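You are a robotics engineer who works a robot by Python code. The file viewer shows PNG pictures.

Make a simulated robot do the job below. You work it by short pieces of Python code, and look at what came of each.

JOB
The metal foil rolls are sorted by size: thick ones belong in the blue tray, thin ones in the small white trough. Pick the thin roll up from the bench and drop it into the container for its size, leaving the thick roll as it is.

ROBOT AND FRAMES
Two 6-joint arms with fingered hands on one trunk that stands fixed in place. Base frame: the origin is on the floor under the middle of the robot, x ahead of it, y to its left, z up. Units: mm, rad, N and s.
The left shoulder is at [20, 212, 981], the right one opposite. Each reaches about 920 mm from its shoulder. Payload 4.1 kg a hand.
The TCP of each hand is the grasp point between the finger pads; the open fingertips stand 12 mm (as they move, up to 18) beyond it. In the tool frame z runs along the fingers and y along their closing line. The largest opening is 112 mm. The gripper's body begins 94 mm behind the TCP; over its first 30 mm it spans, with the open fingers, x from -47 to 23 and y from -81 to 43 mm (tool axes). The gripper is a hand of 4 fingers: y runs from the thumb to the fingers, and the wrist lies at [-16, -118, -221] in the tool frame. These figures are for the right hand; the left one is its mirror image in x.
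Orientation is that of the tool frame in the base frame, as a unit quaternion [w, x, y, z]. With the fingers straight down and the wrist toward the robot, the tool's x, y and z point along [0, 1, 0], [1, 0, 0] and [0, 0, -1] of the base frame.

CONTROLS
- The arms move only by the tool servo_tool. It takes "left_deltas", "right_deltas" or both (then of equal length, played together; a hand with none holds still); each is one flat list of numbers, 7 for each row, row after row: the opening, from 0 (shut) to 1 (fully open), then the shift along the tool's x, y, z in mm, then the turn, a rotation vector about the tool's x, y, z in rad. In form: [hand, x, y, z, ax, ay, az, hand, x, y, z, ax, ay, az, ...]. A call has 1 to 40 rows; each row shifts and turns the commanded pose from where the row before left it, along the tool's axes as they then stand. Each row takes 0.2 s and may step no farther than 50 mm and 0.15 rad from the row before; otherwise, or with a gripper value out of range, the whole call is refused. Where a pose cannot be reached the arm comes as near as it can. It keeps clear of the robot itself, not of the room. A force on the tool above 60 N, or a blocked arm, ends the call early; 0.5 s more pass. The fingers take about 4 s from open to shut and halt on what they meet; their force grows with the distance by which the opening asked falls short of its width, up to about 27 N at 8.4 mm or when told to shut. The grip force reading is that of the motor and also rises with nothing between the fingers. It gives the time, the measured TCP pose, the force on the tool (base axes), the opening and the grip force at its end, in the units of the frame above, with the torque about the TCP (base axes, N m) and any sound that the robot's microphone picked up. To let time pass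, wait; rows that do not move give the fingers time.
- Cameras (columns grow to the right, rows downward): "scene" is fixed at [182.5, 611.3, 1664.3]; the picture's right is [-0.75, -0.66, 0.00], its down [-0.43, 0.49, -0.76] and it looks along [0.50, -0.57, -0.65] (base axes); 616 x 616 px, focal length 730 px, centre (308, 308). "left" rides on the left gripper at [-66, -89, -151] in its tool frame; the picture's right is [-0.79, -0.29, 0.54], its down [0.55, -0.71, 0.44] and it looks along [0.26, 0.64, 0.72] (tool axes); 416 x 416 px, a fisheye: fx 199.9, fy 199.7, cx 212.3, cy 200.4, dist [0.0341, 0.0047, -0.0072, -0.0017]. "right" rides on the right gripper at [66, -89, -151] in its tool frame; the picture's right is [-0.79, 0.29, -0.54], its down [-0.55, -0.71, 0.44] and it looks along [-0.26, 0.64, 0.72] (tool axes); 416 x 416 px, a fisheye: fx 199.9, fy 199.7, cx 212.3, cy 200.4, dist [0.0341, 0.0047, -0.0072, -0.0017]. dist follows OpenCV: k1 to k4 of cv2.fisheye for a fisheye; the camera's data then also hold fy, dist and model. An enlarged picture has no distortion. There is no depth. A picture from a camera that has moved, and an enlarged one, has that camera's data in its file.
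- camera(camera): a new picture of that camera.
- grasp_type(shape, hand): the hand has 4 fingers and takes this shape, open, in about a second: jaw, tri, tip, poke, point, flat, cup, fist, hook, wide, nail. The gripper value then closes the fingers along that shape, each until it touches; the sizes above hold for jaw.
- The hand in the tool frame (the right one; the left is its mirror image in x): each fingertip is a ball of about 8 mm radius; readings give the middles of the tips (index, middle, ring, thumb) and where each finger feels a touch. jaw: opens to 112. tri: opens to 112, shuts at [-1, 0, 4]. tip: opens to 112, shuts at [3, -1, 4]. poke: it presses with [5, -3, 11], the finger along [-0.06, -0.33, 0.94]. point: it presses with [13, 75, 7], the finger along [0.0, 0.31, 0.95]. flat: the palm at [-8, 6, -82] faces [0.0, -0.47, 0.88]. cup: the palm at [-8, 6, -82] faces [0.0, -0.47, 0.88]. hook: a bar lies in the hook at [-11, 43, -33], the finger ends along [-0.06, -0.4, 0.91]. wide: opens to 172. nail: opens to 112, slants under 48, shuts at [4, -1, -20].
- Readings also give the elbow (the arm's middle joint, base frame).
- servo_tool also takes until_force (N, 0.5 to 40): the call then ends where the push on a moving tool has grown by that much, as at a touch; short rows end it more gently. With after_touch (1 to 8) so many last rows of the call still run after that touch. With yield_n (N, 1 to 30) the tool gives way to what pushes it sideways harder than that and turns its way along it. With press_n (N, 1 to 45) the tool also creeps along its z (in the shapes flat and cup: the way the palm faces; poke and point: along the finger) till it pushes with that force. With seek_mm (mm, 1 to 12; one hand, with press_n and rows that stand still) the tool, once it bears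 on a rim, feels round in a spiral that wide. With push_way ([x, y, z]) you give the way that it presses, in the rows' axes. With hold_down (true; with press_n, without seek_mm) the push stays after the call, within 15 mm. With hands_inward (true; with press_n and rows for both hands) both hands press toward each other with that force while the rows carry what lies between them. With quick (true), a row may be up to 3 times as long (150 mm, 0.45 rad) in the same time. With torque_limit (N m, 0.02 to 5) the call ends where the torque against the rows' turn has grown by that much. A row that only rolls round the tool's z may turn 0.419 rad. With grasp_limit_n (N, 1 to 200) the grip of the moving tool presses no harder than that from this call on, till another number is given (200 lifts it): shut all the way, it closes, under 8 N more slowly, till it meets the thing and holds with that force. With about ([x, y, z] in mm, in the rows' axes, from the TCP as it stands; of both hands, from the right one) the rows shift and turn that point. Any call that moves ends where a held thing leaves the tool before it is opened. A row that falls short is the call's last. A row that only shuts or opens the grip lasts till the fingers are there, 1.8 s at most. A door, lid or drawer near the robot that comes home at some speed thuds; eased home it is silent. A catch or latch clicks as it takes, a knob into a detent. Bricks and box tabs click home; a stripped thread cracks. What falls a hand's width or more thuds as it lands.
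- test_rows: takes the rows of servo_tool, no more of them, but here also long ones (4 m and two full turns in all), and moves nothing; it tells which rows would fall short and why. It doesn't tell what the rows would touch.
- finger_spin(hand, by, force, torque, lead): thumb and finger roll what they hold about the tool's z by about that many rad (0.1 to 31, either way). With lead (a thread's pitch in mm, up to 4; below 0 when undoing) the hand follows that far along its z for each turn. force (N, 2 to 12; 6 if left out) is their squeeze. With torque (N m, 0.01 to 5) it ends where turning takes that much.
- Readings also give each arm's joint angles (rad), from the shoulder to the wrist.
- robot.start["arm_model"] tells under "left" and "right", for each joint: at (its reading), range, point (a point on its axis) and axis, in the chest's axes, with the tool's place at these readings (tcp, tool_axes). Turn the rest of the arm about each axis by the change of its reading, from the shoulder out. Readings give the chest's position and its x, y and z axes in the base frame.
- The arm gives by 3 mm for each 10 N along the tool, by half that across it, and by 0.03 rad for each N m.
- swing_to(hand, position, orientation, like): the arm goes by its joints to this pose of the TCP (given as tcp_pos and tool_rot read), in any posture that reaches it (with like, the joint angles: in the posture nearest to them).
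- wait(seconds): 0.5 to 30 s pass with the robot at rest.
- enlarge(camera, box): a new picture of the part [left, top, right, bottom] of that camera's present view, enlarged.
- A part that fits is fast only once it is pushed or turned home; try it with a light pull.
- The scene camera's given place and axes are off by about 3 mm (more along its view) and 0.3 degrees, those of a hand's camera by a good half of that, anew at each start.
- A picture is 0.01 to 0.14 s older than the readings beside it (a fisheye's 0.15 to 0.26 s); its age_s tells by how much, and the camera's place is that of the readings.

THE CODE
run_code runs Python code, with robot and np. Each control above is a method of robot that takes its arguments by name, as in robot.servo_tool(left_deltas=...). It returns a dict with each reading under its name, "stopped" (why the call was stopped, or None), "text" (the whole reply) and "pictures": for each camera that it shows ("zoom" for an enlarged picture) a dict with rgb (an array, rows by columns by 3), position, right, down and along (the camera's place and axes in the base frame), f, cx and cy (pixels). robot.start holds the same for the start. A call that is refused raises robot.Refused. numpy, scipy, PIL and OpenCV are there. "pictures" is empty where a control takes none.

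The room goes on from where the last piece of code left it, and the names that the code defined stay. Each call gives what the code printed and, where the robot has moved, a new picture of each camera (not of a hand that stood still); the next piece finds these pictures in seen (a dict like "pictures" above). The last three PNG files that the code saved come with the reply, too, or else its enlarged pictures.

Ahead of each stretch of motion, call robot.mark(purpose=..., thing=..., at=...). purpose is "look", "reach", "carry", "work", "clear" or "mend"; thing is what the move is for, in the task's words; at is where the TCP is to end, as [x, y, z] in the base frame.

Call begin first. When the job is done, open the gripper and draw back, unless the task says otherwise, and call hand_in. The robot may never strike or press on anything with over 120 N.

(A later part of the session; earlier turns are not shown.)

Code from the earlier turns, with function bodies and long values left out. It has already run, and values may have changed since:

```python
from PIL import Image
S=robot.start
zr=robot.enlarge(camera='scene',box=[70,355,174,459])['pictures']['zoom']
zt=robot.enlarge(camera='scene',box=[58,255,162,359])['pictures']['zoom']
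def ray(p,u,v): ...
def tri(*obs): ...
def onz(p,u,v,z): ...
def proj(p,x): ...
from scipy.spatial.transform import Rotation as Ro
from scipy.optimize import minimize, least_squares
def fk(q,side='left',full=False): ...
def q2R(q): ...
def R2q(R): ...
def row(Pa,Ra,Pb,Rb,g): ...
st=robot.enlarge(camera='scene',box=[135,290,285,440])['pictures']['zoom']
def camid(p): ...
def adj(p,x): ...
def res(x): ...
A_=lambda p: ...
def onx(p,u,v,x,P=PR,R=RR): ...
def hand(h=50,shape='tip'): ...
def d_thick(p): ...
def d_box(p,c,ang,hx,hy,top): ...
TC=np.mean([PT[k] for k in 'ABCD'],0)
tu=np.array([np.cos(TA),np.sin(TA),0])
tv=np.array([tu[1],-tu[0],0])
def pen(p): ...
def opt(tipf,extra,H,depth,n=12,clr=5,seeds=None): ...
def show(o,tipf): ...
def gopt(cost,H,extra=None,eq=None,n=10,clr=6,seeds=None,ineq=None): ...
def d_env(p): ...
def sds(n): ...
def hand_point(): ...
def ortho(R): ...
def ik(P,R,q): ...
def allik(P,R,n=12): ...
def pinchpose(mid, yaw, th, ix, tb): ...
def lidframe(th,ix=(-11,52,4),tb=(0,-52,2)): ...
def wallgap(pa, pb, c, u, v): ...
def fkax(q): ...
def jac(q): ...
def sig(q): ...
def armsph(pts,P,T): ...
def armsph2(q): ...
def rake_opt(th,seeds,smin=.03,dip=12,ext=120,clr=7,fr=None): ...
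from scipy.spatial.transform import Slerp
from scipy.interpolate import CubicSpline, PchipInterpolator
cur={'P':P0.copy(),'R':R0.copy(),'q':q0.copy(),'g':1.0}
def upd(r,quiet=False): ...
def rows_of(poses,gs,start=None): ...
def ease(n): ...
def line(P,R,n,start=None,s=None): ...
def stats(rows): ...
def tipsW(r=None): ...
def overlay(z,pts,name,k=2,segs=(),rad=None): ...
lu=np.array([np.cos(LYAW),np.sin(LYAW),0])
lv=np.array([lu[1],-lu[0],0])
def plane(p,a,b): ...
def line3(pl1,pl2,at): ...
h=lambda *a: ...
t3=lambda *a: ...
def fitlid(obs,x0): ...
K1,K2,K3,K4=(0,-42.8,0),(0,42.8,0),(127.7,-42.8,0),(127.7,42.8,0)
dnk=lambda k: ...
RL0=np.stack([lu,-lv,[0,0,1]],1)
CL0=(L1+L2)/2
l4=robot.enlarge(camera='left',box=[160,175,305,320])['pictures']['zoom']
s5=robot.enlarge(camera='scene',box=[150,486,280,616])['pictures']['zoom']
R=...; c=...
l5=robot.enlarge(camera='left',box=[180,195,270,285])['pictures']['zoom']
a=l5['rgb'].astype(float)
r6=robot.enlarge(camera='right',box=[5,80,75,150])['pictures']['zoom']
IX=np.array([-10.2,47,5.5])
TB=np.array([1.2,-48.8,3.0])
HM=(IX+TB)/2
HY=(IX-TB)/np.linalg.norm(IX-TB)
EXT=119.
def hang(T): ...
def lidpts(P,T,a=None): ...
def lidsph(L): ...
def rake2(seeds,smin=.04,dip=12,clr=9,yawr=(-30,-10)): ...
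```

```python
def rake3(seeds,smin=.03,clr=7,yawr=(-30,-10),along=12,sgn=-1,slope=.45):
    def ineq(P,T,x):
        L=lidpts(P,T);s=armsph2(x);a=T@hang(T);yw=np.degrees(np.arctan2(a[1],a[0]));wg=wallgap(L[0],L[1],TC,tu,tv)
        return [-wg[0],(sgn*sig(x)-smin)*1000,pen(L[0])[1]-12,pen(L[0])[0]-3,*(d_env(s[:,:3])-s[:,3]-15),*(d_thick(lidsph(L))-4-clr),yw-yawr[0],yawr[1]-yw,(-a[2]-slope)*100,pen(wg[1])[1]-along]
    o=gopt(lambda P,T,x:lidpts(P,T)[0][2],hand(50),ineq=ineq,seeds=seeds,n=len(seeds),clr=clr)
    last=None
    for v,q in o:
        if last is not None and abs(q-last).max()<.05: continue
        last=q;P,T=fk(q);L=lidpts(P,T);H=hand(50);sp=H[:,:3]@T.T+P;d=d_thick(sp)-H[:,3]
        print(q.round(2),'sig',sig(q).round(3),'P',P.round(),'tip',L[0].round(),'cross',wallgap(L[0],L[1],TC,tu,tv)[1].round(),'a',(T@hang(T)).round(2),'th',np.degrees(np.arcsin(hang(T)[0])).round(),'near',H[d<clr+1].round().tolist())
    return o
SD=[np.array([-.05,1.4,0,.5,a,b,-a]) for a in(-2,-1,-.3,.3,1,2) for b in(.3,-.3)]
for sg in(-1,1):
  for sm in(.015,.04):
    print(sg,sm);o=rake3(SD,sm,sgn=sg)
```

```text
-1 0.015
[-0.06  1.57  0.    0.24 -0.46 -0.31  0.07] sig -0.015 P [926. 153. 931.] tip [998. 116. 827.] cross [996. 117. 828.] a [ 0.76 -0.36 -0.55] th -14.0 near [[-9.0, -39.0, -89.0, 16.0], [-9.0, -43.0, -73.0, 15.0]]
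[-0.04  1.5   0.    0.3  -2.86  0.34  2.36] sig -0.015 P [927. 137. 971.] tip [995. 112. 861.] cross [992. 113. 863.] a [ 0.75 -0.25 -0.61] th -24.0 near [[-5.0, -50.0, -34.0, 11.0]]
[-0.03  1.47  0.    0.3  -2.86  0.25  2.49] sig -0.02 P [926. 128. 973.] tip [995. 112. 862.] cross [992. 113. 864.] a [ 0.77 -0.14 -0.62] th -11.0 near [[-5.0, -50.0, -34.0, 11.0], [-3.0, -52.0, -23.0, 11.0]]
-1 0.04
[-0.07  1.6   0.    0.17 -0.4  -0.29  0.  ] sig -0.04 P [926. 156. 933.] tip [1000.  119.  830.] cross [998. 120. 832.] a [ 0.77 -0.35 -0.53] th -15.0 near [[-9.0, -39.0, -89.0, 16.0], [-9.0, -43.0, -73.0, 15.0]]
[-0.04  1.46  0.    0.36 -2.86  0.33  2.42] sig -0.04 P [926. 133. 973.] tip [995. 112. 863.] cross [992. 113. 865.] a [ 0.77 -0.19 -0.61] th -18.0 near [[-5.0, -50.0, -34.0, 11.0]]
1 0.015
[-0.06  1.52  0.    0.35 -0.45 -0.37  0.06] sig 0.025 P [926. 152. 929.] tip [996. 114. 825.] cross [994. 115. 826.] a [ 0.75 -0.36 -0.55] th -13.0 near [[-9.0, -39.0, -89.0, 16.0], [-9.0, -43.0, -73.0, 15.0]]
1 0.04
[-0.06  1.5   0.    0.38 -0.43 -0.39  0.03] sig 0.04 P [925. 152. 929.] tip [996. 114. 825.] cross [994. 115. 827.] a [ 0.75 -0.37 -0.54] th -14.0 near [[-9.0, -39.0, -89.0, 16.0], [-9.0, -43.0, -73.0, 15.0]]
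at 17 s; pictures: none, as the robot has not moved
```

```python
def rake3(seeds,smin=.03,clr=7,yawr=(-30,-10),along=12,sgn=-1,slope=.45):
    def ineq(P,T,x):
        L=lidpts(P,T);s=armsph2(x);a=T@hang(T);yw=np.degrees(np.arctan2(a[1],a[0]));wg=wallgap(L[0],L[1],TC,tu,tv)
        return [wg[0],(sgn*sig(x)-smin)*1000,pen(L[0])[1]-12,pen(L[0])[0]-3,*(d_env(s[:,:3])-s[:,3]-15),*(d_thick(lidsph(L))-4-clr),yw-yawr[0],yawr[1]-yw,(-a[2]-slope)*100,pen(wg[1])[1]-along]
    o=gopt(lambda P,T,x:lidpts(P,T)[0][2],hand(50),ineq=ineq,seeds=seeds,n=len(seeds),clr=clr)
    last=None
    for v,q in o:
        if last is not None and abs(q-last).max()<.05: continue
        last=q;P,T=fk(q);L=lidpts(P,T);H=hand(50);sp=H[:,:3]@T.T+P;d=d_thick(sp)-H[:,3]
        print(q.round(2),'sig',sig(q).round(3),'P',P.round(),'tip',L[0].round(),'cross',wallgap(L[0],L[1],TC,tu,tv)[1].round(),'a',(T@hang(T)).round(2),'th',np.degrees(np.arcsin(hang(T)[0])).round(),'near',H[d<clr+1].round().tolist())
    return o
for sl in(.35,.45):
 for sg in(-1,1):
  for sm in(.015,.04):
    print(sl,sg,sm);o=rake3(SD,sm,sgn=sg,slope=sl)
```

```text
0.35 -1 0.015
[-0.12  1.53  0.    0.22 -0.24 -0.28 -0.05] sig -0.015 P [927. 136. 969.] tip [1008.  108.  869.] cross [992. 113. 879.] a [ 0.83 -0.25 -0.5 ] th -5.0 near [[-8.0, -47.0, -57.0, 14.0], [-6.0, -49.0, -46.0, 11.0]]
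[-0.05  1.5   0.    0.3  -2.86  0.37  2.48] sig -0.015 P [926. 128. 976.] tip [1003.  111.  871.] cross [992. 113. 879.] a [ 0.82 -0.14 -0.56] th -14.0 near [[-5.0, -50.0, -34.0, 11.0]]
0.35 -1 0.04
[-0.12  1.56  0.    0.15 -0.21 -0.24 -0.1 ] sig -0.04 P [926. 137. 969.] tip [1007.  108.  870.] cross [992. 113. 879.] a [ 0.83 -0.26 -0.5 ] th -7.0 near [[-8.0, -47.0, -57.0, 14.0], [-6.0, -49.0, -46.0, 11.0]]
[-0.05  1.48  0.    0.36 -2.86  0.41  2.47] sig -0.04 P [926. 128. 977.] tip [1003.  111.  872.] cross [992. 113. 879.] a [ 0.82 -0.14 -0.56] th -15.0 near [[-5.0, -50.0, -34.0, 11.0]]
0.35 1 0.015
[-0.12  1.5   0.    0.29 -0.22 -0.31 -0.08] sig 0.015 P [927. 136. 969.] tip [1008.  108.  869.] cross [992. 113. 879.] a [ 0.83 -0.25 -0.5 ] th -5.0 near [[-8.0, -47.0, -57.0, 14.0], [-6.0, -49.0, -46.0, 11.0]]
[-0.04  1.53  0.    0.22 -2.86  0.32  2.48] sig 0.015 P [926. 128. 976.] tip [1004.  111.  871.] cross [992. 113. 879.] a [ 0.82 -0.14 -0.56] th -13.0 near [[-5.0, -50.0, -34.0, 11.0]]
0.35 1 0.04
[-0.12  1.47  0.    0.34 -0.19 -0.34 -0.11] sig 0.04 P [926. 137. 969.] tip [1007.  108.  870.] cross [992. 113. 879.] a [ 0.83 -0.25 -0.5 ] th -6.0 near [[-8.0, -47.0, -57.0, 14.0], [-6.0, -49.0, -46.0, 11.0]]
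[-0.04  1.56  0.    0.16 -2.86  0.27  2.49] sig 0.04 P [926. 128. 976.] tip [1003.  111.  871.] cross [992. 113. 879.] a [ 0.82 -0.14 -0.56] th -13.0 near [[-5.0, -50.0, -34.0, 11.0]]
0.45 -1 0.015
[-0.12  1.53  0.    0.22 -0.24 -0.28 -0.05] sig -0.015 P [927. 136. 969.] tip [1008.  108.  869.] cross [992. 113. 879.] a [ 0.83 -0.25 -0.5 ] th -5.0 near [[-8.0, -47.0, -57.0, 14.0], [-6.0, -49.0, -46.0, 11.0]]
[-0.05  1.5   0.    0.3  -2.86  0.37  2.48] sig -0.015 P [926. 128. 976.] tip [1003.  111.  871.] cross [992. 113. 879.] a [ 0.82 -0.14 -0.56] th -14.0 near [[-5.0, -50.0, -34.0, 11.0]]
0.45 -1 0.04
[-0.12  1.56  0.    0.15 -0.21 -0.24 -0.1 ] sig -0.04 P [926. 137. 969.] tip [1007.  108.  870.] cross [992. 113. 879.] a [ 0.83 -0.26 -0.5 ] th -7.0 near [[-8.0, -47.0, -57.0, 14.0], [-6.0, -49.0, -46.0, 11.0]]
[-0.05  1.48  0.    0.36 -2.86  0.41  2.47] sig -0.04 P [926. 128. 977.] tip [1003.  111.  872.] cross [992. 113. 879.] a [ 0.82 -0.14 -0.56] th -15.0 near [[-5.0, -50.0, -34.0, 11.0]]
0.45 1 0.015
[-0.12  1.5   0.    0.29 -0.22 -0.31 -0.08] sig 0.015 P [927. 136. 969.] tip [1008.  108.  869.] cross [992. 113. 879.] a [ 0.83 -0.25 -0.5 ] th -5.0 near [[-8.0, -47.0, -57.0, 14.0], [-6.0, -49.0, -46.0, 11.0]]
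[-0.04  1.53  0.    0.22 -2.86  0.32  2.48] sig 0.015 P [926. 128. 976.] tip [1004.  111.  871.] cross [992. 113. 879.] a [ 0.82 -0.14 -0.56] th -13.0 near [[-5.0, -50.0, -34.0, 11.0]]
0.45 1 0.04
[-0.12  1.47  0.    0.34 -0.19 -0.34 -0.11] sig 0.04 P [926. 137. 969.] tip [1007.  108.  870.] cross [992. 113. 879.] a [ 0.83 -0.25 -0.5 ] th -6.0 near [[-8.0, -47.0, -57.0, 14.0], [-6.0, -49.0, -46.0, 11.0]]
[-0.04  1.56  0.    0.16 -2.86  0.27  2.49] sig 0.04 P [926. 128. 976.] tip [1003.  111.  871.] cross [992. 113. 879.] a [ 0.82 -0.14 -0.56] th -13.0 near [[-5.0, -50.0, -34.0, 11.0]]
at 17 s; pictures: none, as the robot has not moved
```

```python
def edgepose(tip,yaw,pitch,th=0.):
    # lid on edge, pointing along yaw and pitched down; tip = its lower far corner
    at=np.array([np.sin(th),0,np.cos(th)]);at-=HY*(at@HY);at/=np.linalg.norm(at)
    aw=np.array([np.cos(yaw)*np.cos(pitch),np.sin(yaw)*np.cos(pitch),-np.sin(pitch)]);yw=np.array([np.cos(yaw)*np.sin(pitch),np.sin(yaw)*np.sin(pitch),np.cos(pitch)])
    R=np.stack([aw,yw,np.cross(aw,yw)],1)@np.stack([at,HY,np.cross(at,HY)],1).T
    return np.array(tip,float)-R@(HM+at*EXT-HY*42.8),R
rad=np.radians
def fko(q): P,T=fk(q);return P,ortho(T)
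def resample(poses,dmax=40,amax=.12,easing=True):
    c=[0]
    for (Pa,Ra),(Pb,Rb) in zip(poses[:-1],poses[1:]): c.append(c[-1]+max(np.linalg.norm(Pb-Pa)/dmax,Ro.from_matrix(Ra.T@Rb).magnitude()/amax,1e-9))
    c=np.array(c);n=int(np.ceil(c[-1]+(2 if easing else 0)));w=np.ones(n)
    if easing and n>=4: w[[0,-1]]=.33;w[[1,-2]]=.7
    s=np.cumsum(w)/w.sum()*c[-1];sl_=Slerp(c,Ro.from_matrix([p[1] for p in poses]));PP=np.array([p[0] for p in poses])
    return [(np.array([np.interp(t,c,PP[:,k]) for k in range(3)]),sl_(min(t,c[-1])).as_matrix()) for t in s]
def track(poses,q):
    out=[]
    for P,R in poses:
        q,e=ik(P,R,q);out.append((q,e))
    return out
qn,_=ik(cur['P'],cur['R'],cur['q']);print(qn-cur['q'],fk(cur['q'])[0]-cur['P'])
PB,RB=edgepose([925,150,945],rad(-14),rad(34));qB,e=ik(PB,RB,[-0.12,1.2,0.,0.8,-0.19,-0.34,-0.11]);print(PB,qB.round(2),e,sig(qB))
PC,RC=edgepose([1003,109,893],rad(-16),rad(29),rad(-3));qC,e=ik(PC,RC,qB);print(PC,qC.round(2),e,sig(qC))
qA,e=ik(cur['P']+[0,20,150],fko(qn*.72+qB*.28)[1],qn);print(qA.round(2),e)
sp=CubicSpline([0,.36,1],[qn,qA,qB],bc_type='natural');dense=[fko(sp(t)) for t in np.linspace(0,1,80)]
pAB=resample(dense,35,.11)
for (P,R),(q,e) in zip(pAB,track(pAB,qn)):
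    L=lidpts(P,R);print(P.round(),'th',np.degrees(np.arcsin(hang(R)[0])).round(),'low',L[L[:,2].argmin()].round(),q.round(2),round(e,1),sig(q).round(2))
rows=rows_of(pAB+line(PC,RC,5,(PB,RB)),0);print(stats(rows));print(robot.test_rows(left_deltas=rows)['text'])
```

```text
[ 0.00084989  0.00567766  0.         -0.00823878 -0.00030122 -0.00133596
 -0.00151038] [-1.82371225  0.48899076  1.35956624]
[ 850.31574295  173.33574963 1049.61648103] [-0.12  0.93  0.    1.17 -0.14 -0.55 -0.13] 2.8606976270368936e-13 0.25268439520088387
[920.43877592 137.19647752 990.52307069] [-0.12  1.37  0.    0.53 -0.23 -0.43 -0.04] 8.862194360071432e-12 0.11438749686334199
[-0.19  0.61  0.    1.26 -0.85  1.22  0.44] 3.2948106010232565e-13
[586. 318. 894.] th -49.0 low [620. 336. 767.] [-0.21  0.89  0.    1.7  -1.53  1.42  1.44] 0.0 -0.36
[582. 328. 915.] th -48.0 low [609. 343. 787.] [-0.21  0.85  0.    1.64 -1.45  1.41  1.32] 0.0 -0.34
[576. 339. 945.] th -46.0 low [592. 348. 814.] [-0.2   0.79  0.    1.56 -1.33  1.4   1.14] 0.0 -0.33
[571. 345. 970.] th -42.0 low [578. 348. 838.] [-0.2   0.74  0.    1.49 -1.22  1.38  0.97] 0.0 -0.31
[570. 347. 991.] th -38.0 low [569. 346. 859.] [-0.2   0.7   0.    1.42 -1.12  1.35  0.82] 0.0 -0.29
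[ 571.  346. 1007.] th -33.0 low [565. 342. 875.] [-0.2   0.66  0.    1.36 -1.03  1.32  0.69] 0.0 -0.28
[ 576.  342. 1021.] th -27.0 low [568. 338. 889.] [-0.2   0.63  0.    1.31 -0.95  1.28  0.57] 0.0 -0.26
[ 584.  335. 1031.] th -23.0 low [578. 332. 899.] [-0.19  0.61  0.    1.27 -0.87  1.23  0.47] 0.0 -0.25
[ 596.  327. 1039.] th -18.0 low [594. 324. 908.] [-0.19  0.6   0.    1.24 -0.8   1.17  0.38] 0.0 -0.24
[ 610.  317. 1045.] th -15.0 low [615. 313. 914.] [-0.19  0.59  0.    1.21 -0.74  1.1   0.3 ] 0.0 -0.23
[ 628.  305. 1050.] th -12.0 low [641. 299. 919.] [-0.18  0.59  0.    1.18 -0.68  1.02  0.24] 0.0 -0.22
[ 647.  291. 1054.] th -10.0 low [670. 283. 925.] [-0.18  0.6   0.    1.16 -0.62  0.94  0.17] 0.0 -0.21
[ 668.  277. 1057.] th -8.0 low [702. 264. 931.] [-0.17  0.61  0.    1.15 -0.57  0.84  0.12] 0.0 -0.2
[ 691.  261. 1059.] th -7.0 low [653. 269. 934.] [-0.17  0.62  0.    1.14 -0.52  0.73  0.07] 0.0 -0.18
[ 714.  246. 1061.] th -6.0 low [689. 251. 932.] [-0.16  0.64  0.    1.13 -0.47  0.61  0.03] 0.0 -0.17
[ 737.  230. 1062.] th -6.0 low [724. 231. 932.] [-0.16  0.67  0.    1.13 -0.42  0.49  0.  ] 0.0 -0.15
[ 760.  215. 1062.] th -5.0 low [759. 211. 932.] [-0.15  0.7   0.    1.13 -0.38  0.35 -0.03] 0.0 -0.11
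[ 781.  202. 1062.] th -5.0 low [794. 192. 932.] [-0.15  0.73  0.    1.13 -0.33  0.21 -0.05] 0.0 -0.07
[ 800.  190. 1061.] th -5.0 low [826. 175. 934.] [-0.14  0.77  0.    1.14 -0.3   0.07 -0.07] 0.0 -0.01
[ 817.  181. 1060.] th -4.0 low [855. 161. 936.] [-0.14  0.81  0.    1.14 -0.25 -0.08 -0.09] 0.0 0.05
[ 831.  175. 1057.] th -3.0 low [882. 152. 939.] [-0.13  0.85  0.    1.15 -0.21 -0.23 -0.1 ] 0.0 0.12
[ 842.  173. 1054.] th -2.0 low [905. 148. 942.] [-0.12  0.89  0.    1.16 -0.18 -0.39 -0.12] 0.0 0.18
[ 848.  173. 1051.] th -0.0 low [919. 149. 944.] [-0.12  0.92  0.    1.17 -0.15 -0.5  -0.12] 0.0 0.23
[ 850.  173. 1050.] th 0.0 low [925. 150. 945.] [-0.12  0.93  0.    1.17 -0.14 -0.55 -0.13] 0.0 0.25
(29, np.float64(32.5), np.float64(0.107))
every row is in reach
left fingertips at the last pose, as now bent (base frame): [[944.0, 125.0, 1031.0], [865.0, 158.0, 997.0], [858.0, 176.0, 997.0], [899.0, 137.0, 946.0]]
at 17 s; pictures: scene
```

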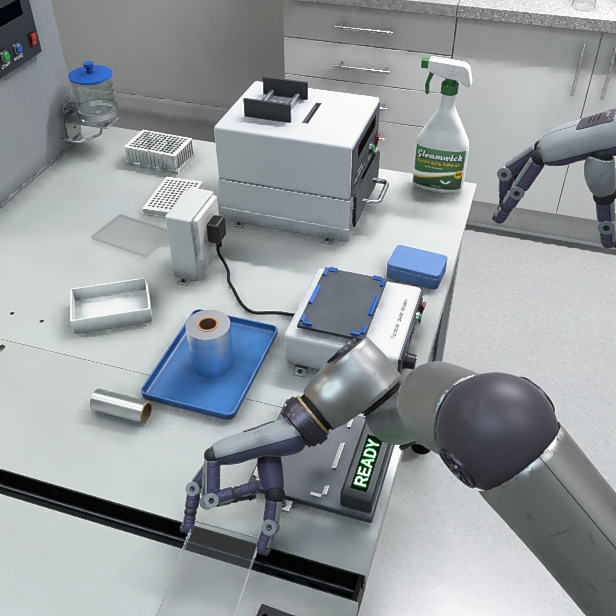

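```python
PB,RB=edgepose([925,150,965],rad(-14),rad(34));qB,e=ik(PB,RB,qB)
sp=CubicSpline([0,.36,1],[qn,qA,qB],bc_type='natural')
p1=resample([fko(sp(t)) for t in np.linspace(0,.42,40)],35,.11)
upd(robot.servo_tool(left_deltas=rows_of(p1,0)));print(p1[-1][0])
def showlid(a=None,box=None,k=2):
    L=lidpts(cur['P'],cur['R'],a);segs=[(L[i],L[(i+1)%4]) for i in range(4)]
    uv=proj(A_(S['pictures']['scene']),L.mean(0));u,v=np.clip(uv,110,506)
    zs=robot.enlarge(camera='scene',box=box or [int(u)-110,int(v)-110,int(u)+110,int(v)+110])['pictures']['zoom']
    overlay(A_(zs),[],'zs.png',k=k,segs=segs);return zs
zs=showlid()
```

```text
time_s: 19.6
left_tcp_pos: [604.7, 318.5, 1045.1]
left_tool_rot: [-0.192, 0.68, 0.708, 0.013]
left_force: [-1.2, 0.4, 0.0]
left_wrist_torque: [0.02, 0.0, -0.01]
left_opening: 81.6
left_grasp_force: 11.5
left_shape: tip
left_fingertips: [[-10.4, 47.0, 5.7], [11.6, -19.4, -54.9], [28.5, -24.0, -63.3], [0.7, -49.2, 2.8]]
left_touch: [[-10.0, 41.9, 3.4], -, -, [-1.2, -43.0, 3.5]]
left_joint angles: [-0.19, 0.585, 0.0, 1.218, -0.754, 1.124, 0.323]
left_elbow: [251.9, 269.6, 1273.6]
left joints allow a turn about the tool's z of: [0.698, -1.571]
[ 605.76217461  319.62760375 1044.5155962 ]
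at 20 s; pictures: scene, left, zs.png
```

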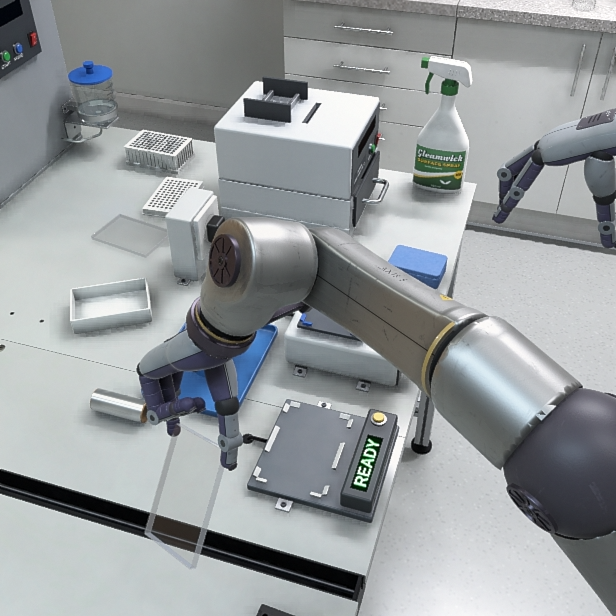

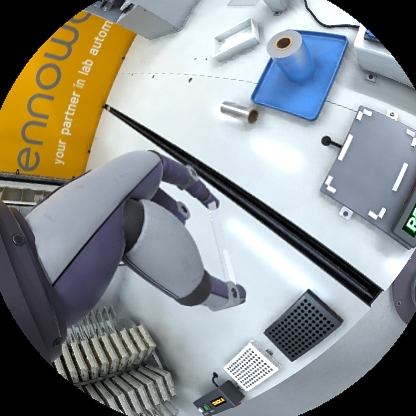

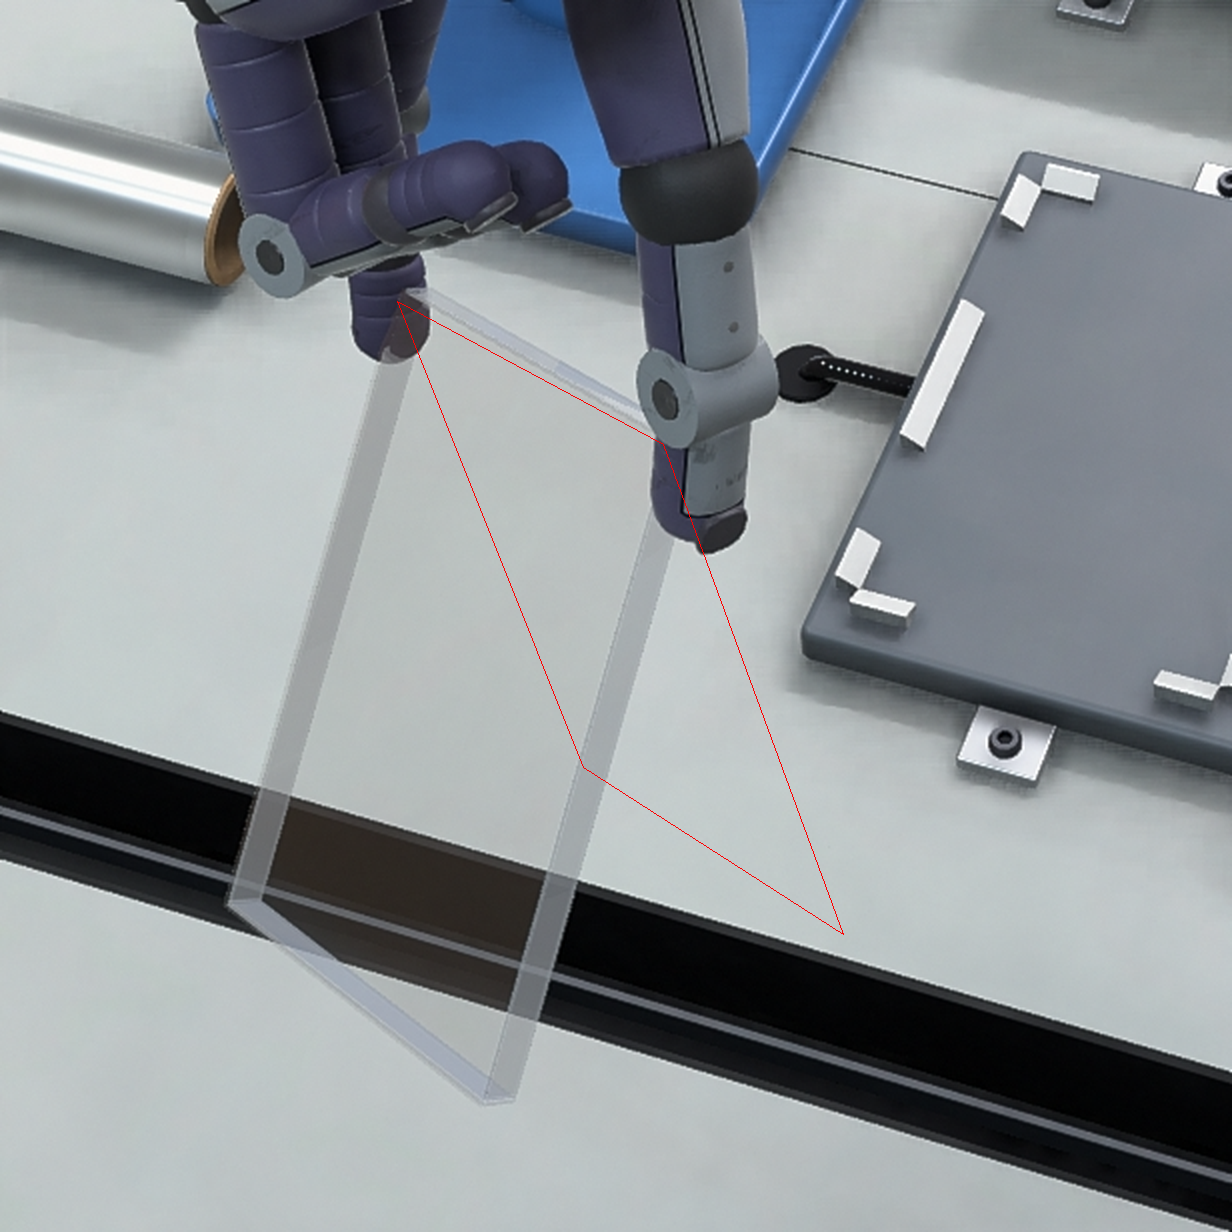

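```python
l7=robot.enlarge(camera='left',box=[180,195,270,285])['pictures']['zoom']
Image.fromarray(np.hstack([l5['rgb'],l7['rgb']])).resize((1664,832),Image.LANCZOS).save('cmp.png')
def ath(th):
    a=np.array([np.sin(th),0,np.cos(th)]);a-=HY*(a@HY);return a/np.linalg.norm(a)
a=ath(rad(27));Rl=cur['R']@np.stack([a,-HY,np.cross(a,-HY)],1);cl=cur['P']+cur['R']@(HM-a*8.7)
c,R=fitlid([(A_(zs),K1,h(408,290)),(A_(zs),K3,h(226,906)),(A_(zs),dnk(K3),h(260,902)),(A_(zs),K4,h(482,1106)),(A_(zs),dnk(K4),h(516,1101))],(cl,Rl))
print(cur['R'].T@(c-cur['P']),(cur['R'].T@R).T.round(3))
def f(x):
    a=ath(x[0]);n=np.cross(a,-HY);out=[]
    for y,uv in((42.8,h(243,904)),(-42.8,h(499,1103.5))):
        out+=list(proj(A_(zs),cur['P']+cur['R']@(HM+a*x[1]+HY*(y+x[2])))-uv)
    return out
r=least_squares(f,[.5,119,0]);print(np.degrees(r.x[0]),r.x[1:],r.fun)
lt2=robot.enlarge(camera='left',box=[195,10,335,150])['pictures']['zoom']
Image.fromarray(lt2['rgb']).resize((1248,1248),Image.LANCZOS).save('lt2.png')
```

```text
res 0.8
[-2.78775967 -3.41422834 -6.29385754] [[ 0.41   0.048  0.911]
 [ 0.112 -0.994  0.002]
 [ 0.905  0.101 -0.413]]
32.41828799751458 [112.13058809 -15.25865562] [-0.83077502  1.10285406  0.76898752 -1.02083089]
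at 20 s; pictures: cmp.png, lt2.png
```

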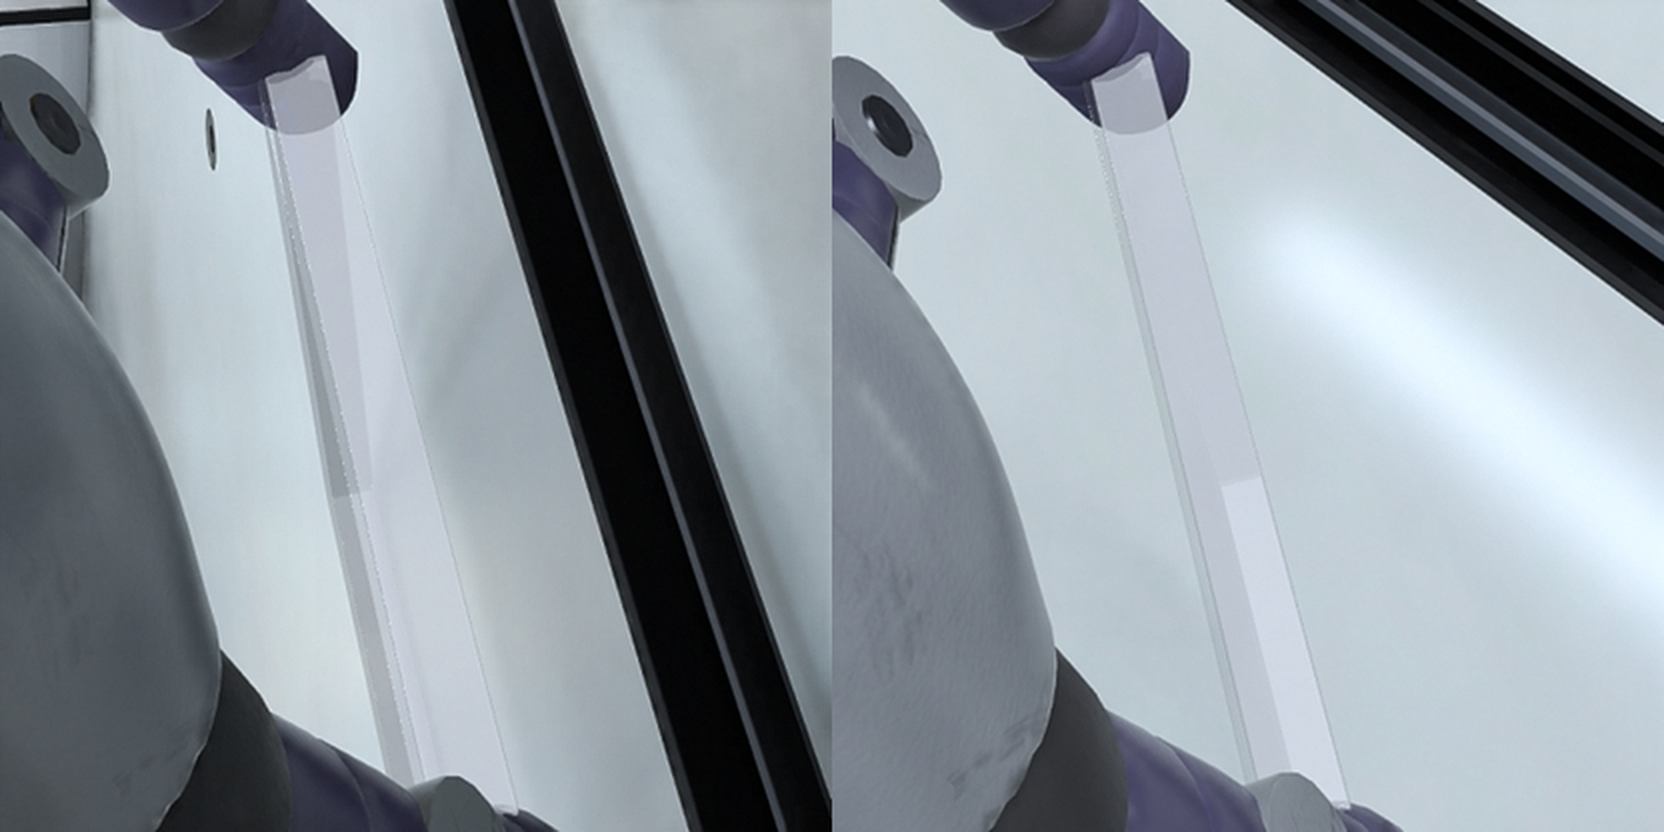

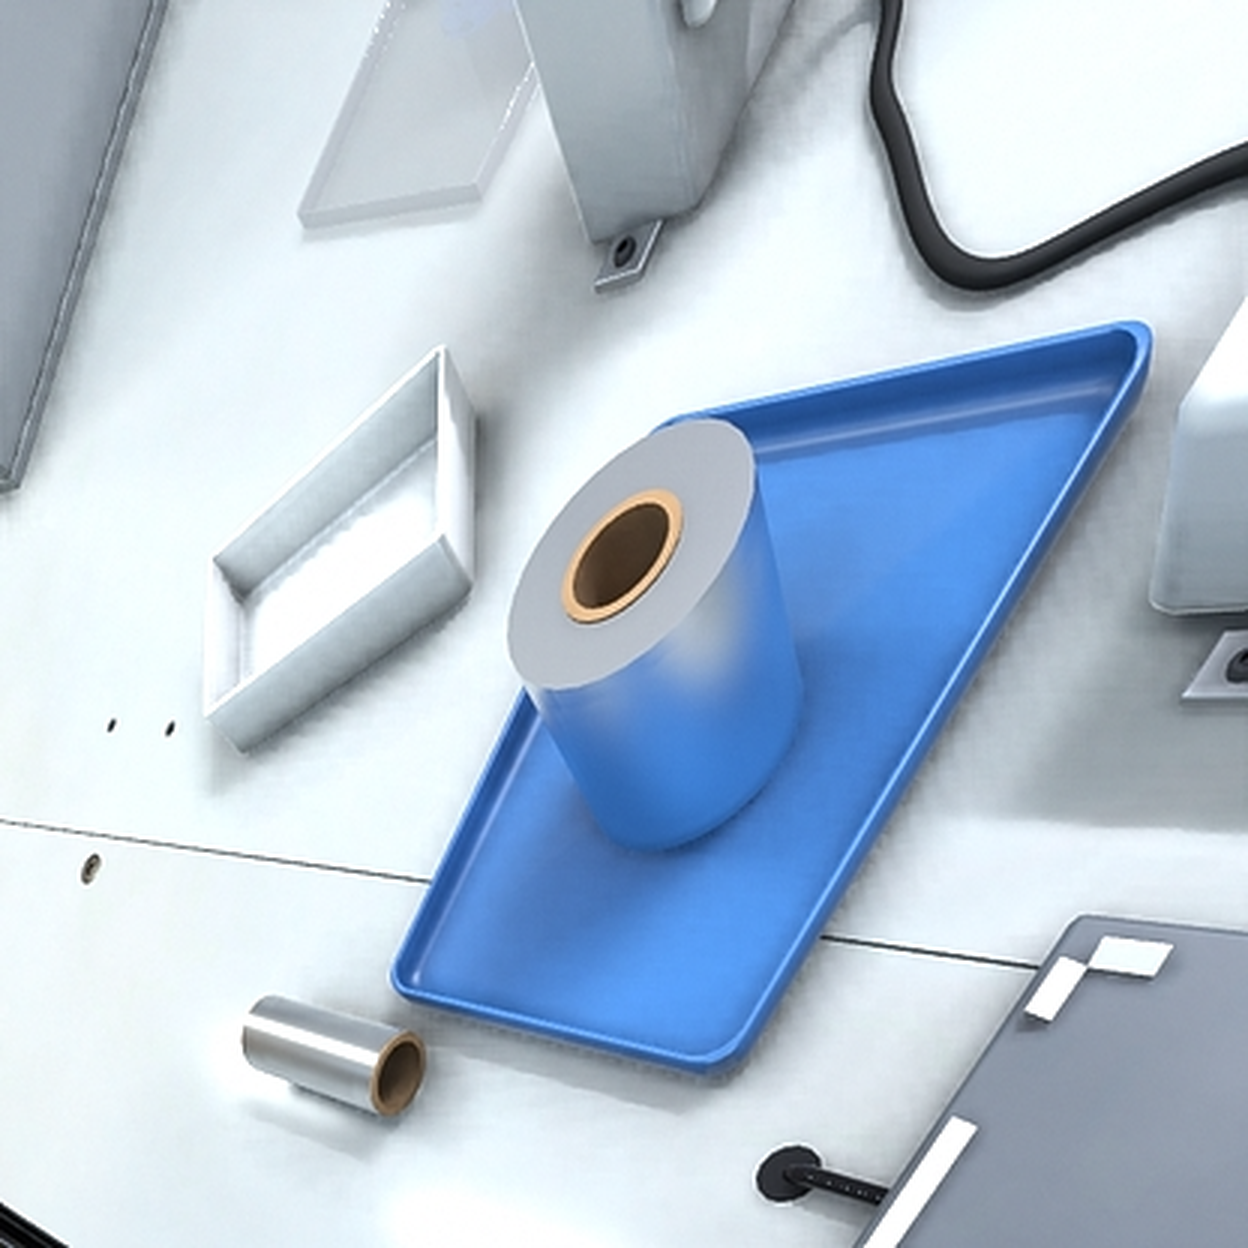

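```python
print([tri((lt2,*t3(*uv)),(A_(zt),*s))for uv,s in(((214,558),(80,204)),((442,347),(519,138)),((441,536),(541,316)),((207,715),(78,388)))],tri((lt2,*t3(622,556)),(A_(st),299.5,139.5)),tri((lt2,*t3(398.5,1073.5)),(A_(zr),452.5,338)))
def rake4(th,seeds,smin=.03,clr=7,along=3,sgn=1,nz=(-.1,.1),yawr=(-35,35),slope=.4):
    at=ath(th);nt=np.cross(at,-HY)
    def ineq(P,T,x):
        L=lidpts(P,T,at);s=armsph2(x);a=T@at;yw=np.degrees(np.arctan2(a[1],a[0]));wg=wallgap(L[0],L[1],TC,tu,tv);n=(T@nt)[2]
        return [wg[0],(sgn*sig(x)-smin)*1000,pen(L[0])[1]-6,pen(L[0])[0]-6,*(d_env(s[:,:3])-s[:,3]-15),*(d_thick(lidsph(L))-4-clr),yw-yawr[0],yawr[1]-yw,(-a[2]-slope)*100,pen(wg[1])[1]-along,n-nz[0],nz[1]-n]
    o=gopt(lambda P,T,x:lidpts(P,T,at)[0][2],hand(50),ineq=ineq,seeds=seeds,n=len(seeds),clr=clr)
    last=None
    for v,q in o[:2]:
        if last is not None and abs(q-last).max()<.05: continue
        last=q;P,T=fk(q);L=lidpts(P,T,at);H=hand(50);sp=H[:,:3]@T.T+P;d=d_thick(sp)-H[:,3]
        print('  ',q.round(2),'sig',sig(q).round(3),'P',P.round(),'tip',L[0].round(),'cross',wallgap(L[0],L[1],TC,tu,tv)[1].round(),'a',(T@at).round(2),'nz',(T@nt)[2].round(2),'near',H[d<clr+1].round().tolist())
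    return o
SD=[np.array([-.1,1.4,0,.5,a,-.35,-a+b]) for a in(-.5,.3) for b in(0,.5)]
for th in(24,12,0,-12):
  for nz in((-.05,.05),(-.35,.05),(-.6,.05)):
    print(th,nz);o=rake4(rad(th),SD,nz=nz)
```

```text
[(array([1131.8,  151.3,  871.9]), [1.7, 1.7]), (array([1058.6,   48.7,  872.3]), [1.6, 1.6]), (array([991.1,  96.8, 871.1]), [0.4, 0.4]), (array([1061.2,  201.3,  874.3]), [0.7, 0.7])] (array([839.5,  98.4, 926.3]), [0.1, 0.1]) (array([824.3, 241.9, 862.1]), [0.2, 0.2])
24 (-0.05, 0.05)
   [-0.06  1.59  0.    0.19 -2.86  0.36  2.89] sig 0.03 P [923.  94. 972.] tip [1000.  109.  870.] cross [987. 105. 879.] a [ 0.8   0.25 -0.55] nz -0.05 near [[-5.0, -50.0, -34.0, 11.0]]
   [-0.14  1.45  0.    0.32 -0.25 -0.22  0.29] sig 0.03 P [921. 111. 980.] tip [994. 106. 874.] cross [987. 105. 880.] a [ 0.81  0.03 -0.59] nz -0.05 near [[-3.0, -52.0, -23.0, 11.0]]
24 (-0.35, 0.05)
   [-0.04  1.57  0.    0.21 -2.62  0.34  3.  ] sig 0.03 P [929. 125. 971.] tip [1001.  107.  867.] cross [987. 105. 879.] a [ 0.77  0.07 -0.64] nz -0.35 near []
   [-0.12  1.47  0.    0.29  0.06 -0.26  0.29] sig 0.03 P [923. 137. 973.] tip [996. 104. 872.] cross [987. 105. 879.] a [ 0.8  -0.09 -0.59] nz -0.35 near [[-3.0, -52.0, -23.0, 11.0]]
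24 (-0.6, 0.05)
   [-0.04  1.57  0.    0.22 -2.42  0.32  3.  ] sig 0.03 P [931. 141. 968.] tip [1001.  105.  866.] cross [987. 105. 879.] a [ 0.74 -0.04 -0.67] nz -0.5 near []
   [-0.14  1.48  0.    0.19  1.   -0.36 -0.34] sig 0.03 P [921. 149. 961.] tip [999. 104. 869.] cross [987. 105. 879.] a [ 0.8  -0.09 -0.6 ] nz -0.6 near [[-5.0, -50.0, -34.0, 11.0], [-3.0, -52.0, -23.0, 11.0]]
12 (-0.05, 0.05)
   [-0.07  1.57  0.    0.2  -2.69  0.34  2.62] sig 0.03 P [925. 104. 973.] tip [1001.  108.  869.] cross [987. 105. 879.] a [ 0.81  0.13 -0.57] nz -0.05 near [[-5.0, -50.0, -34.0, 11.0], [-3.0, -52.0, -23.0, 11.0]]
   [-0.1   1.46  0.    0.35 -0.43 -0.3   0.34] sig 0.03 P [923. 129. 974.] tip [1002.  110.  872.] cross [991. 111. 879.] a [ 0.83 -0.12 -0.54] nz -0.05 near [[-5.0, -50.0, -34.0, 11.0], [-3.0, -52.0, -23.0, 11.0]]
12 (-0.35, 0.05)
   [-0.04  1.57  0.    0.21 -2.58  0.35  2.83] sig 0.03 P [929. 130. 966.] tip [1006.  105.  865.] cross [987. 105. 879.] a [ 0.81 -0.02 -0.58] nz -0.35 near [[-5.0, -50.0, -34.0, 11.0]]
   [-0.09  1.48  0.    0.31 -0.15 -0.3   0.38] sig 0.03 P [924. 146. 965.] tip [1001.  102.  870.] cross [987. 105. 879.] a [ 0.82 -0.23 -0.52] nz -0.35 near [[-5.0, -50.0, -34.0, 11.0]]
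12 (-0.6, 0.05)
   [-0.01  1.57  0.    0.2  -2.64  0.3   3.  ] sig 0.03 P [930. 141. 961.] tip [1007.  103.  864.] cross [987. 105. 879.] a [ 0.81 -0.1  -0.57] nz -0.46 near [[-5.0, -50.0, -34.0, 11.0]]
   [-0.1   1.5   0.    0.27  0.26 -0.32  0.23] sig 0.03 P [924. 160. 952.] tip [1004.  100.  869.] cross [987. 105. 879.] a [ 0.84 -0.28 -0.46] nz -0.58 near [[-8.0, -47.0, -57.0, 14.0], [-6.0, -49.0, -46.0, 11.0], [-5.0, -50.0, -34.0, 11.0]]
0 (-0.05, 0.05)
   [-0.09  1.48  0.    0.36 -0.44 -0.35  0.23] sig 0.03 P [924. 134. 968.] tip [1003.  102.  869.] cross [988. 106. 879.] a [ 0.82 -0.26 -0.5 ] nz -0.05 near [[-6.0, -49.0, -46.0, 11.0], [-5.0, -50.0, -34.0, 11.0]]
0 (-0.35, 0.05)
   [-0.1   1.48  0.    0.32 -0.24 -0.31  0.15] sig 0.03 P [925. 140. 966.] tip [1003.  100.  869.] cross [987. 105. 879.] a [ 0.82 -0.28 -0.5 ] nz -0.16 near [[-6.0, -49.0, -46.0, 11.0], [-5.0, -50.0, -34.0, 11.0]]
0 (-0.6, 0.05)
   [-0.1   1.48  0.    0.32 -0.24 -0.31  0.15] sig 0.03 P [925. 140. 966.] tip [1003.  100.  869.] cross [987. 105. 879.] a [ 0.82 -0.28 -0.5 ] nz -0.16 near [[-6.0, -49.0, -46.0, 11.0], [-5.0, -50.0, -34.0, 11.0]]
-12 (-0.05, 0.05)
   [-0.11  1.48  0.    0.34 -0.35 -0.34 -0.06] sig 0.03 P [926. 131. 970.] tip [1003.   99.  868.] cross [987. 105. 879.] a [ 0.79 -0.32 -0.52] nz 0.05 near [[-8.0, -47.0, -57.0, 14.0], [-6.0, -49.0, -46.0, 11.0]]
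-12 (-0.35, 0.05)
   [-0.11  1.48  0.    0.34 -0.35 -0.34 -0.06] sig 0.03 P [926. 131. 970.] tip [1003.   99.  868.] cross [987. 105. 879.] a [ 0.79 -0.32 -0.52] nz 0.05 near [[-8.0, -47.0, -57.0, 14.0], [-6.0, -49.0, -46.0, 11.0]]
-12 (-0.6, 0.05)
   [-0.11  1.48  0.    0.34 -0.35 -0.34 -0.06] sig 0.03 P [926. 131. 970.] tip [1003.   99.  868.] cross [987. 105. 879.] a [ 0.79 -0.32 -0.52] nz 0.05 near [[-8.0, -47.0, -57.0, 14.0], [-6.0, -49.0, -46.0, 11.0]]
at 20 s; pictures: none, as the robot has not moved
```

```python
for sg in(1,-1):
  for nm,SDx in(('q5<-1.3,q6>0',[np.array([-.05,1.5,0,.35,a,.3,-a+.3]) for a in(-2.4,-1.8)]),('q5~0',[np.array([-.1,1.45,0,.3,0,-.3,.3])]),('q5>1.3,q6>0',[np.array([-.05,1.5,0,.2,a,.3,-a+.3]) for a in(2.8,2)]),('q5~-1,q6<0',[np.array([-.05,1.45,0,.45,-1,-.3,1.3])])):
    print(sg,nm);o=rake4(rad(24),SDx,nz=(-.35,.05),sgn=sg,smin=.02,clr=6)
```

```text
1 q5<-1.3,q6>0
   [-0.04  1.56  0.    0.24 -2.62  0.36  3.  ] sig 0.02 P [929. 125. 971.] tip [1001.  107.  867.] cross [987. 105. 879.] a [ 0.77  0.08 -0.64] nz -0.35 near []
1 q5~0
   [-0.12  1.48  0.    0.26  0.14 -0.25  0.21] sig 0.02 P [924. 136. 972.] tip [997. 104. 871.] cross [987. 105. 879.] a [ 0.8  -0.08 -0.59] nz -0.35 near [[-3.0, -52.0, -23.0, 11.0]]
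1 q5>1.3,q6>0
1 q5~-1,q6<0
-1 q5<-1.3,q6>0
   [-0.06  1.52  0.    0.35 -2.61  0.45  3.  ] sig -0.02 P [928. 123. 972.] tip [1001.  107.  867.] cross [987. 105. 879.] a [ 0.76  0.1  -0.64] nz -0.35 near []
-1 q5~0
   [-0.12  1.53  0.    0.17  0.09 -0.2   0.26] sig -0.02 P [924. 136. 971.] tip [997. 104. 871.] cross [987. 105. 879.] a [ 0.81 -0.09 -0.59] nz -0.35 near [[-3.0, -52.0, -23.0, 11.0]]
-1 q5>1.3,q6>0
-1 q5~-1,q6<0
at 20 s; pictures: none, as the robot has not moved
```

```python
TH_=rad(24)
def edgepose(tip,yaw,pitch,nz=0.,th=None):
    at=ath(TH_ if th is None else th)
    aw=np.array([np.cos(yaw)*np.cos(pitch),np.sin(yaw)*np.cos(pitch),-np.sin(pitch)]);yw=np.array([np.cos(yaw)*np.sin(pitch),np.sin(yaw)*np.sin(pitch),np.cos(pitch)])
    left=np.array([-np.sin(yaw),np.cos(yaw),0]);s=-nz/np.cos(pitch);yw=yw*np.sqrt(1-s*s)+left*s
    R=np.stack([aw,yw,np.cross(aw,yw)],1)@np.stack([at,HY,np.cross(at,HY)],1).T
    return np.array(tip,float)-R@(HM+at*EXT-HY*42.8),R
def clear(P,R,q,H=None,lid=True):
    H=hand(50) if H is None else H;s=np.vstack([np.c_[H[:,:3]@R.T+P,H[:,3]],armsph2(q)])
    if lid: L=lidsph(lidpts(P,R,ath(TH_)));s=np.vstack([s,np.c_[L,np.full(len(L),4)]])
    return (d_thick(s[:,:3])-s[:,3]).min().round(1),(d_env(s[:,:3])-s[:,3]).min().round(1)
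def report(poses,q,H=None,lid=True):
    for (P,R),(q,e) in zip(poses,track(poses,q)):
        print(P.round(),'tip',lidpts(P,R,ath(TH_))[0].round() if lid else '',q.round(2),'err',round(e,1),'sig',sig(q).round(3),'clr',*clear(P,R,q,H,lid))
PB,RB=edgepose([955,118,925],rad(-5),rad(38),-.3);qB,e=ik(PB,RB,qB);print((RB@np.cross(ath(TH_),-HY))[2])
PC,RC=edgepose([996,104,886],rad(-5),rad(36),-.35)
PD,RD=edgepose([996,104,871.5],rad(-5.5),rad(36),-.35)
qn,_=ik(cur['P'],cur['R'],cur['q'])
qm=(qn+qB)/2;Pm,Rm=fko(qm);qm2,e=ik(Pm+[0,0,25],Rm,qm);print(qm.round(2),qm2.round(2))
sp=CubicSpline([0,.5,1],[qn,qm2,qB],bc_type='natural')
p2=resample([fko(sp(t)) for t in np.linspace(0,1,60)],35,.11)
ext_=line(PC,RC,3,(PB,RB))+line(PD,RD,2,(PC,RC))
report(p2+ext_,qn)
t=robot.test_rows(left_deltas=rows_of(p2+ext_,0))['text'];print(t)
```

```text
-0.3000000000000001
[-0.17  0.85  0.    1.05 -0.33  0.33  0.28] [-0.18  0.84  0.    0.97 -0.3   0.42  0.24]
[ 613.  311. 1042.] tip [547. 385. 959.] [-0.19  0.6   0.    1.21 -0.74  1.1   0.32] err 0.0 sig -0.227 clr 238.2 107.2
[ 630.  295. 1036.] tip [569. 366. 947.] [-0.19  0.62  0.    1.18 -0.69  1.04  0.31] err 0.0 sig -0.218 clr 214.0 95.1
[ 654.  272. 1030.] tip [601. 337. 932.] [-0.19  0.65  0.    1.15 -0.63  0.95  0.3 ] err 0.0 sig -0.205 clr 180.8 80.0
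[ 678.  249. 1026.] tip [634. 307. 920.] [-0.19  0.69  0.    1.11 -0.57  0.86  0.29] err 0.0 sig -0.192 clr 150.1 67.7
[ 702.  227. 1024.] tip [667. 277. 910.] [-0.19  0.72  0.    1.08 -0.51  0.77  0.28] err 0.0 sig -0.18 clr 124.1 58.4
[ 726.  206. 1023.] tip [700. 247. 904.] [-0.19  0.75  0.    1.04 -0.45  0.68  0.27] err 0.0 sig -0.168 clr 105.3 52.1
[ 749.  186. 1024.] tip [732. 218. 901.] [-0.19  0.79  0.    1.01 -0.39  0.58  0.26] err 0.0 sig -0.155 clr 95.7 48.5
[ 770.  169. 1026.] tip [763. 192. 899.] [-0.18  0.82  0.    0.99 -0.33  0.48  0.25] err 0.0 sig -0.14 clr 73.2 33.5
[ 791.  154. 1028.] tip [793. 168. 900.] [-0.18  0.86  0.    0.96 -0.28  0.37  0.24] err 0.0 sig -0.12 clr 36.3 32.8
[ 810.  142. 1030.] tip [823. 147. 902.] [-0.18  0.89  0.    0.95 -0.22  0.26  0.23] err 0.0 sig -0.09 clr 6.1 34.8
[ 828.  134. 1032.] tip [850. 131. 905.] [-0.17  0.93  0.    0.93 -0.17  0.15  0.23] err 0.0 sig -0.051 clr -10.3 38.0
[ 844.  129. 1033.] tip [876. 118. 909.] [-0.17  0.97  0.    0.92 -0.12  0.03  0.23] err 0.0 sig -0.004 clr -1.8 41.8
[ 858.  128. 1034.] tip [899. 111. 913.] [-0.16  1.    0.    0.91 -0.06 -0.09  0.23] err 0.0 sig 0.047 clr 10.2 46.1
[ 869.  131. 1033.] tip [921. 108. 917.] [-0.15  1.04  0.    0.9  -0.01 -0.21  0.23] err 0.0 sig 0.1 clr 26.3 51.1
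[ 878.  137. 1032.] tip [939. 111. 921.] [-0.15  1.07  0.    0.89  0.04 -0.34  0.22] err 0.0 sig 0.153 clr 36.7 60.0
[ 883.  143. 1030.] tip [950. 115. 924.] [-0.14  1.1   0.    0.89  0.07 -0.42  0.22] err 0.0 sig 0.187 clr 43.8 67.9
[ 885.  146. 1029.] tip [955. 118. 925.] [-0.14  1.11  0.    0.89  0.09 -0.46  0.22] err 0.0 sig 0.202 clr 45.7 71.8
[ 895.  143. 1017.] tip [967. 114. 914.] [-0.14  1.18  0.    0.79  0.1  -0.45  0.22] err 0.0 sig 0.191 clr 39.4 61.9
[911. 138. 999.] tip [984. 108. 897.] [-0.14  1.29  0.    0.6   0.13 -0.39  0.21] err 0.0 sig 0.144 clr 26.5 45.1
[922. 135. 986.] tip [996. 104. 886.] [-0.13  1.42  0.    0.35  0.2  -0.28  0.16] err 0.0 sig 0.054 clr 17.5 34.0
[922. 135. 979.] tip [996. 104. 879.] [-0.13  1.43  0.    0.36  0.16 -0.3   0.2 ] err 0.0 sig 0.058 clr 11.0 26.8
[922. 135. 972.] tip [996. 104. 872.] [-0.12  1.44  0.    0.36  0.12 -0.31  0.23] err 0.0 sig 0.06 clr 5.1 19.5
every row is in reach
left fingertips at the last pose, as now bent (base frame): [[952.0, 149.0, 1008.0], [867.0, 158.0, 972.0], [860.0, 173.0, 961.0], [897.0, 111.0, 938.0]]
at 20 s; pictures: scene
```

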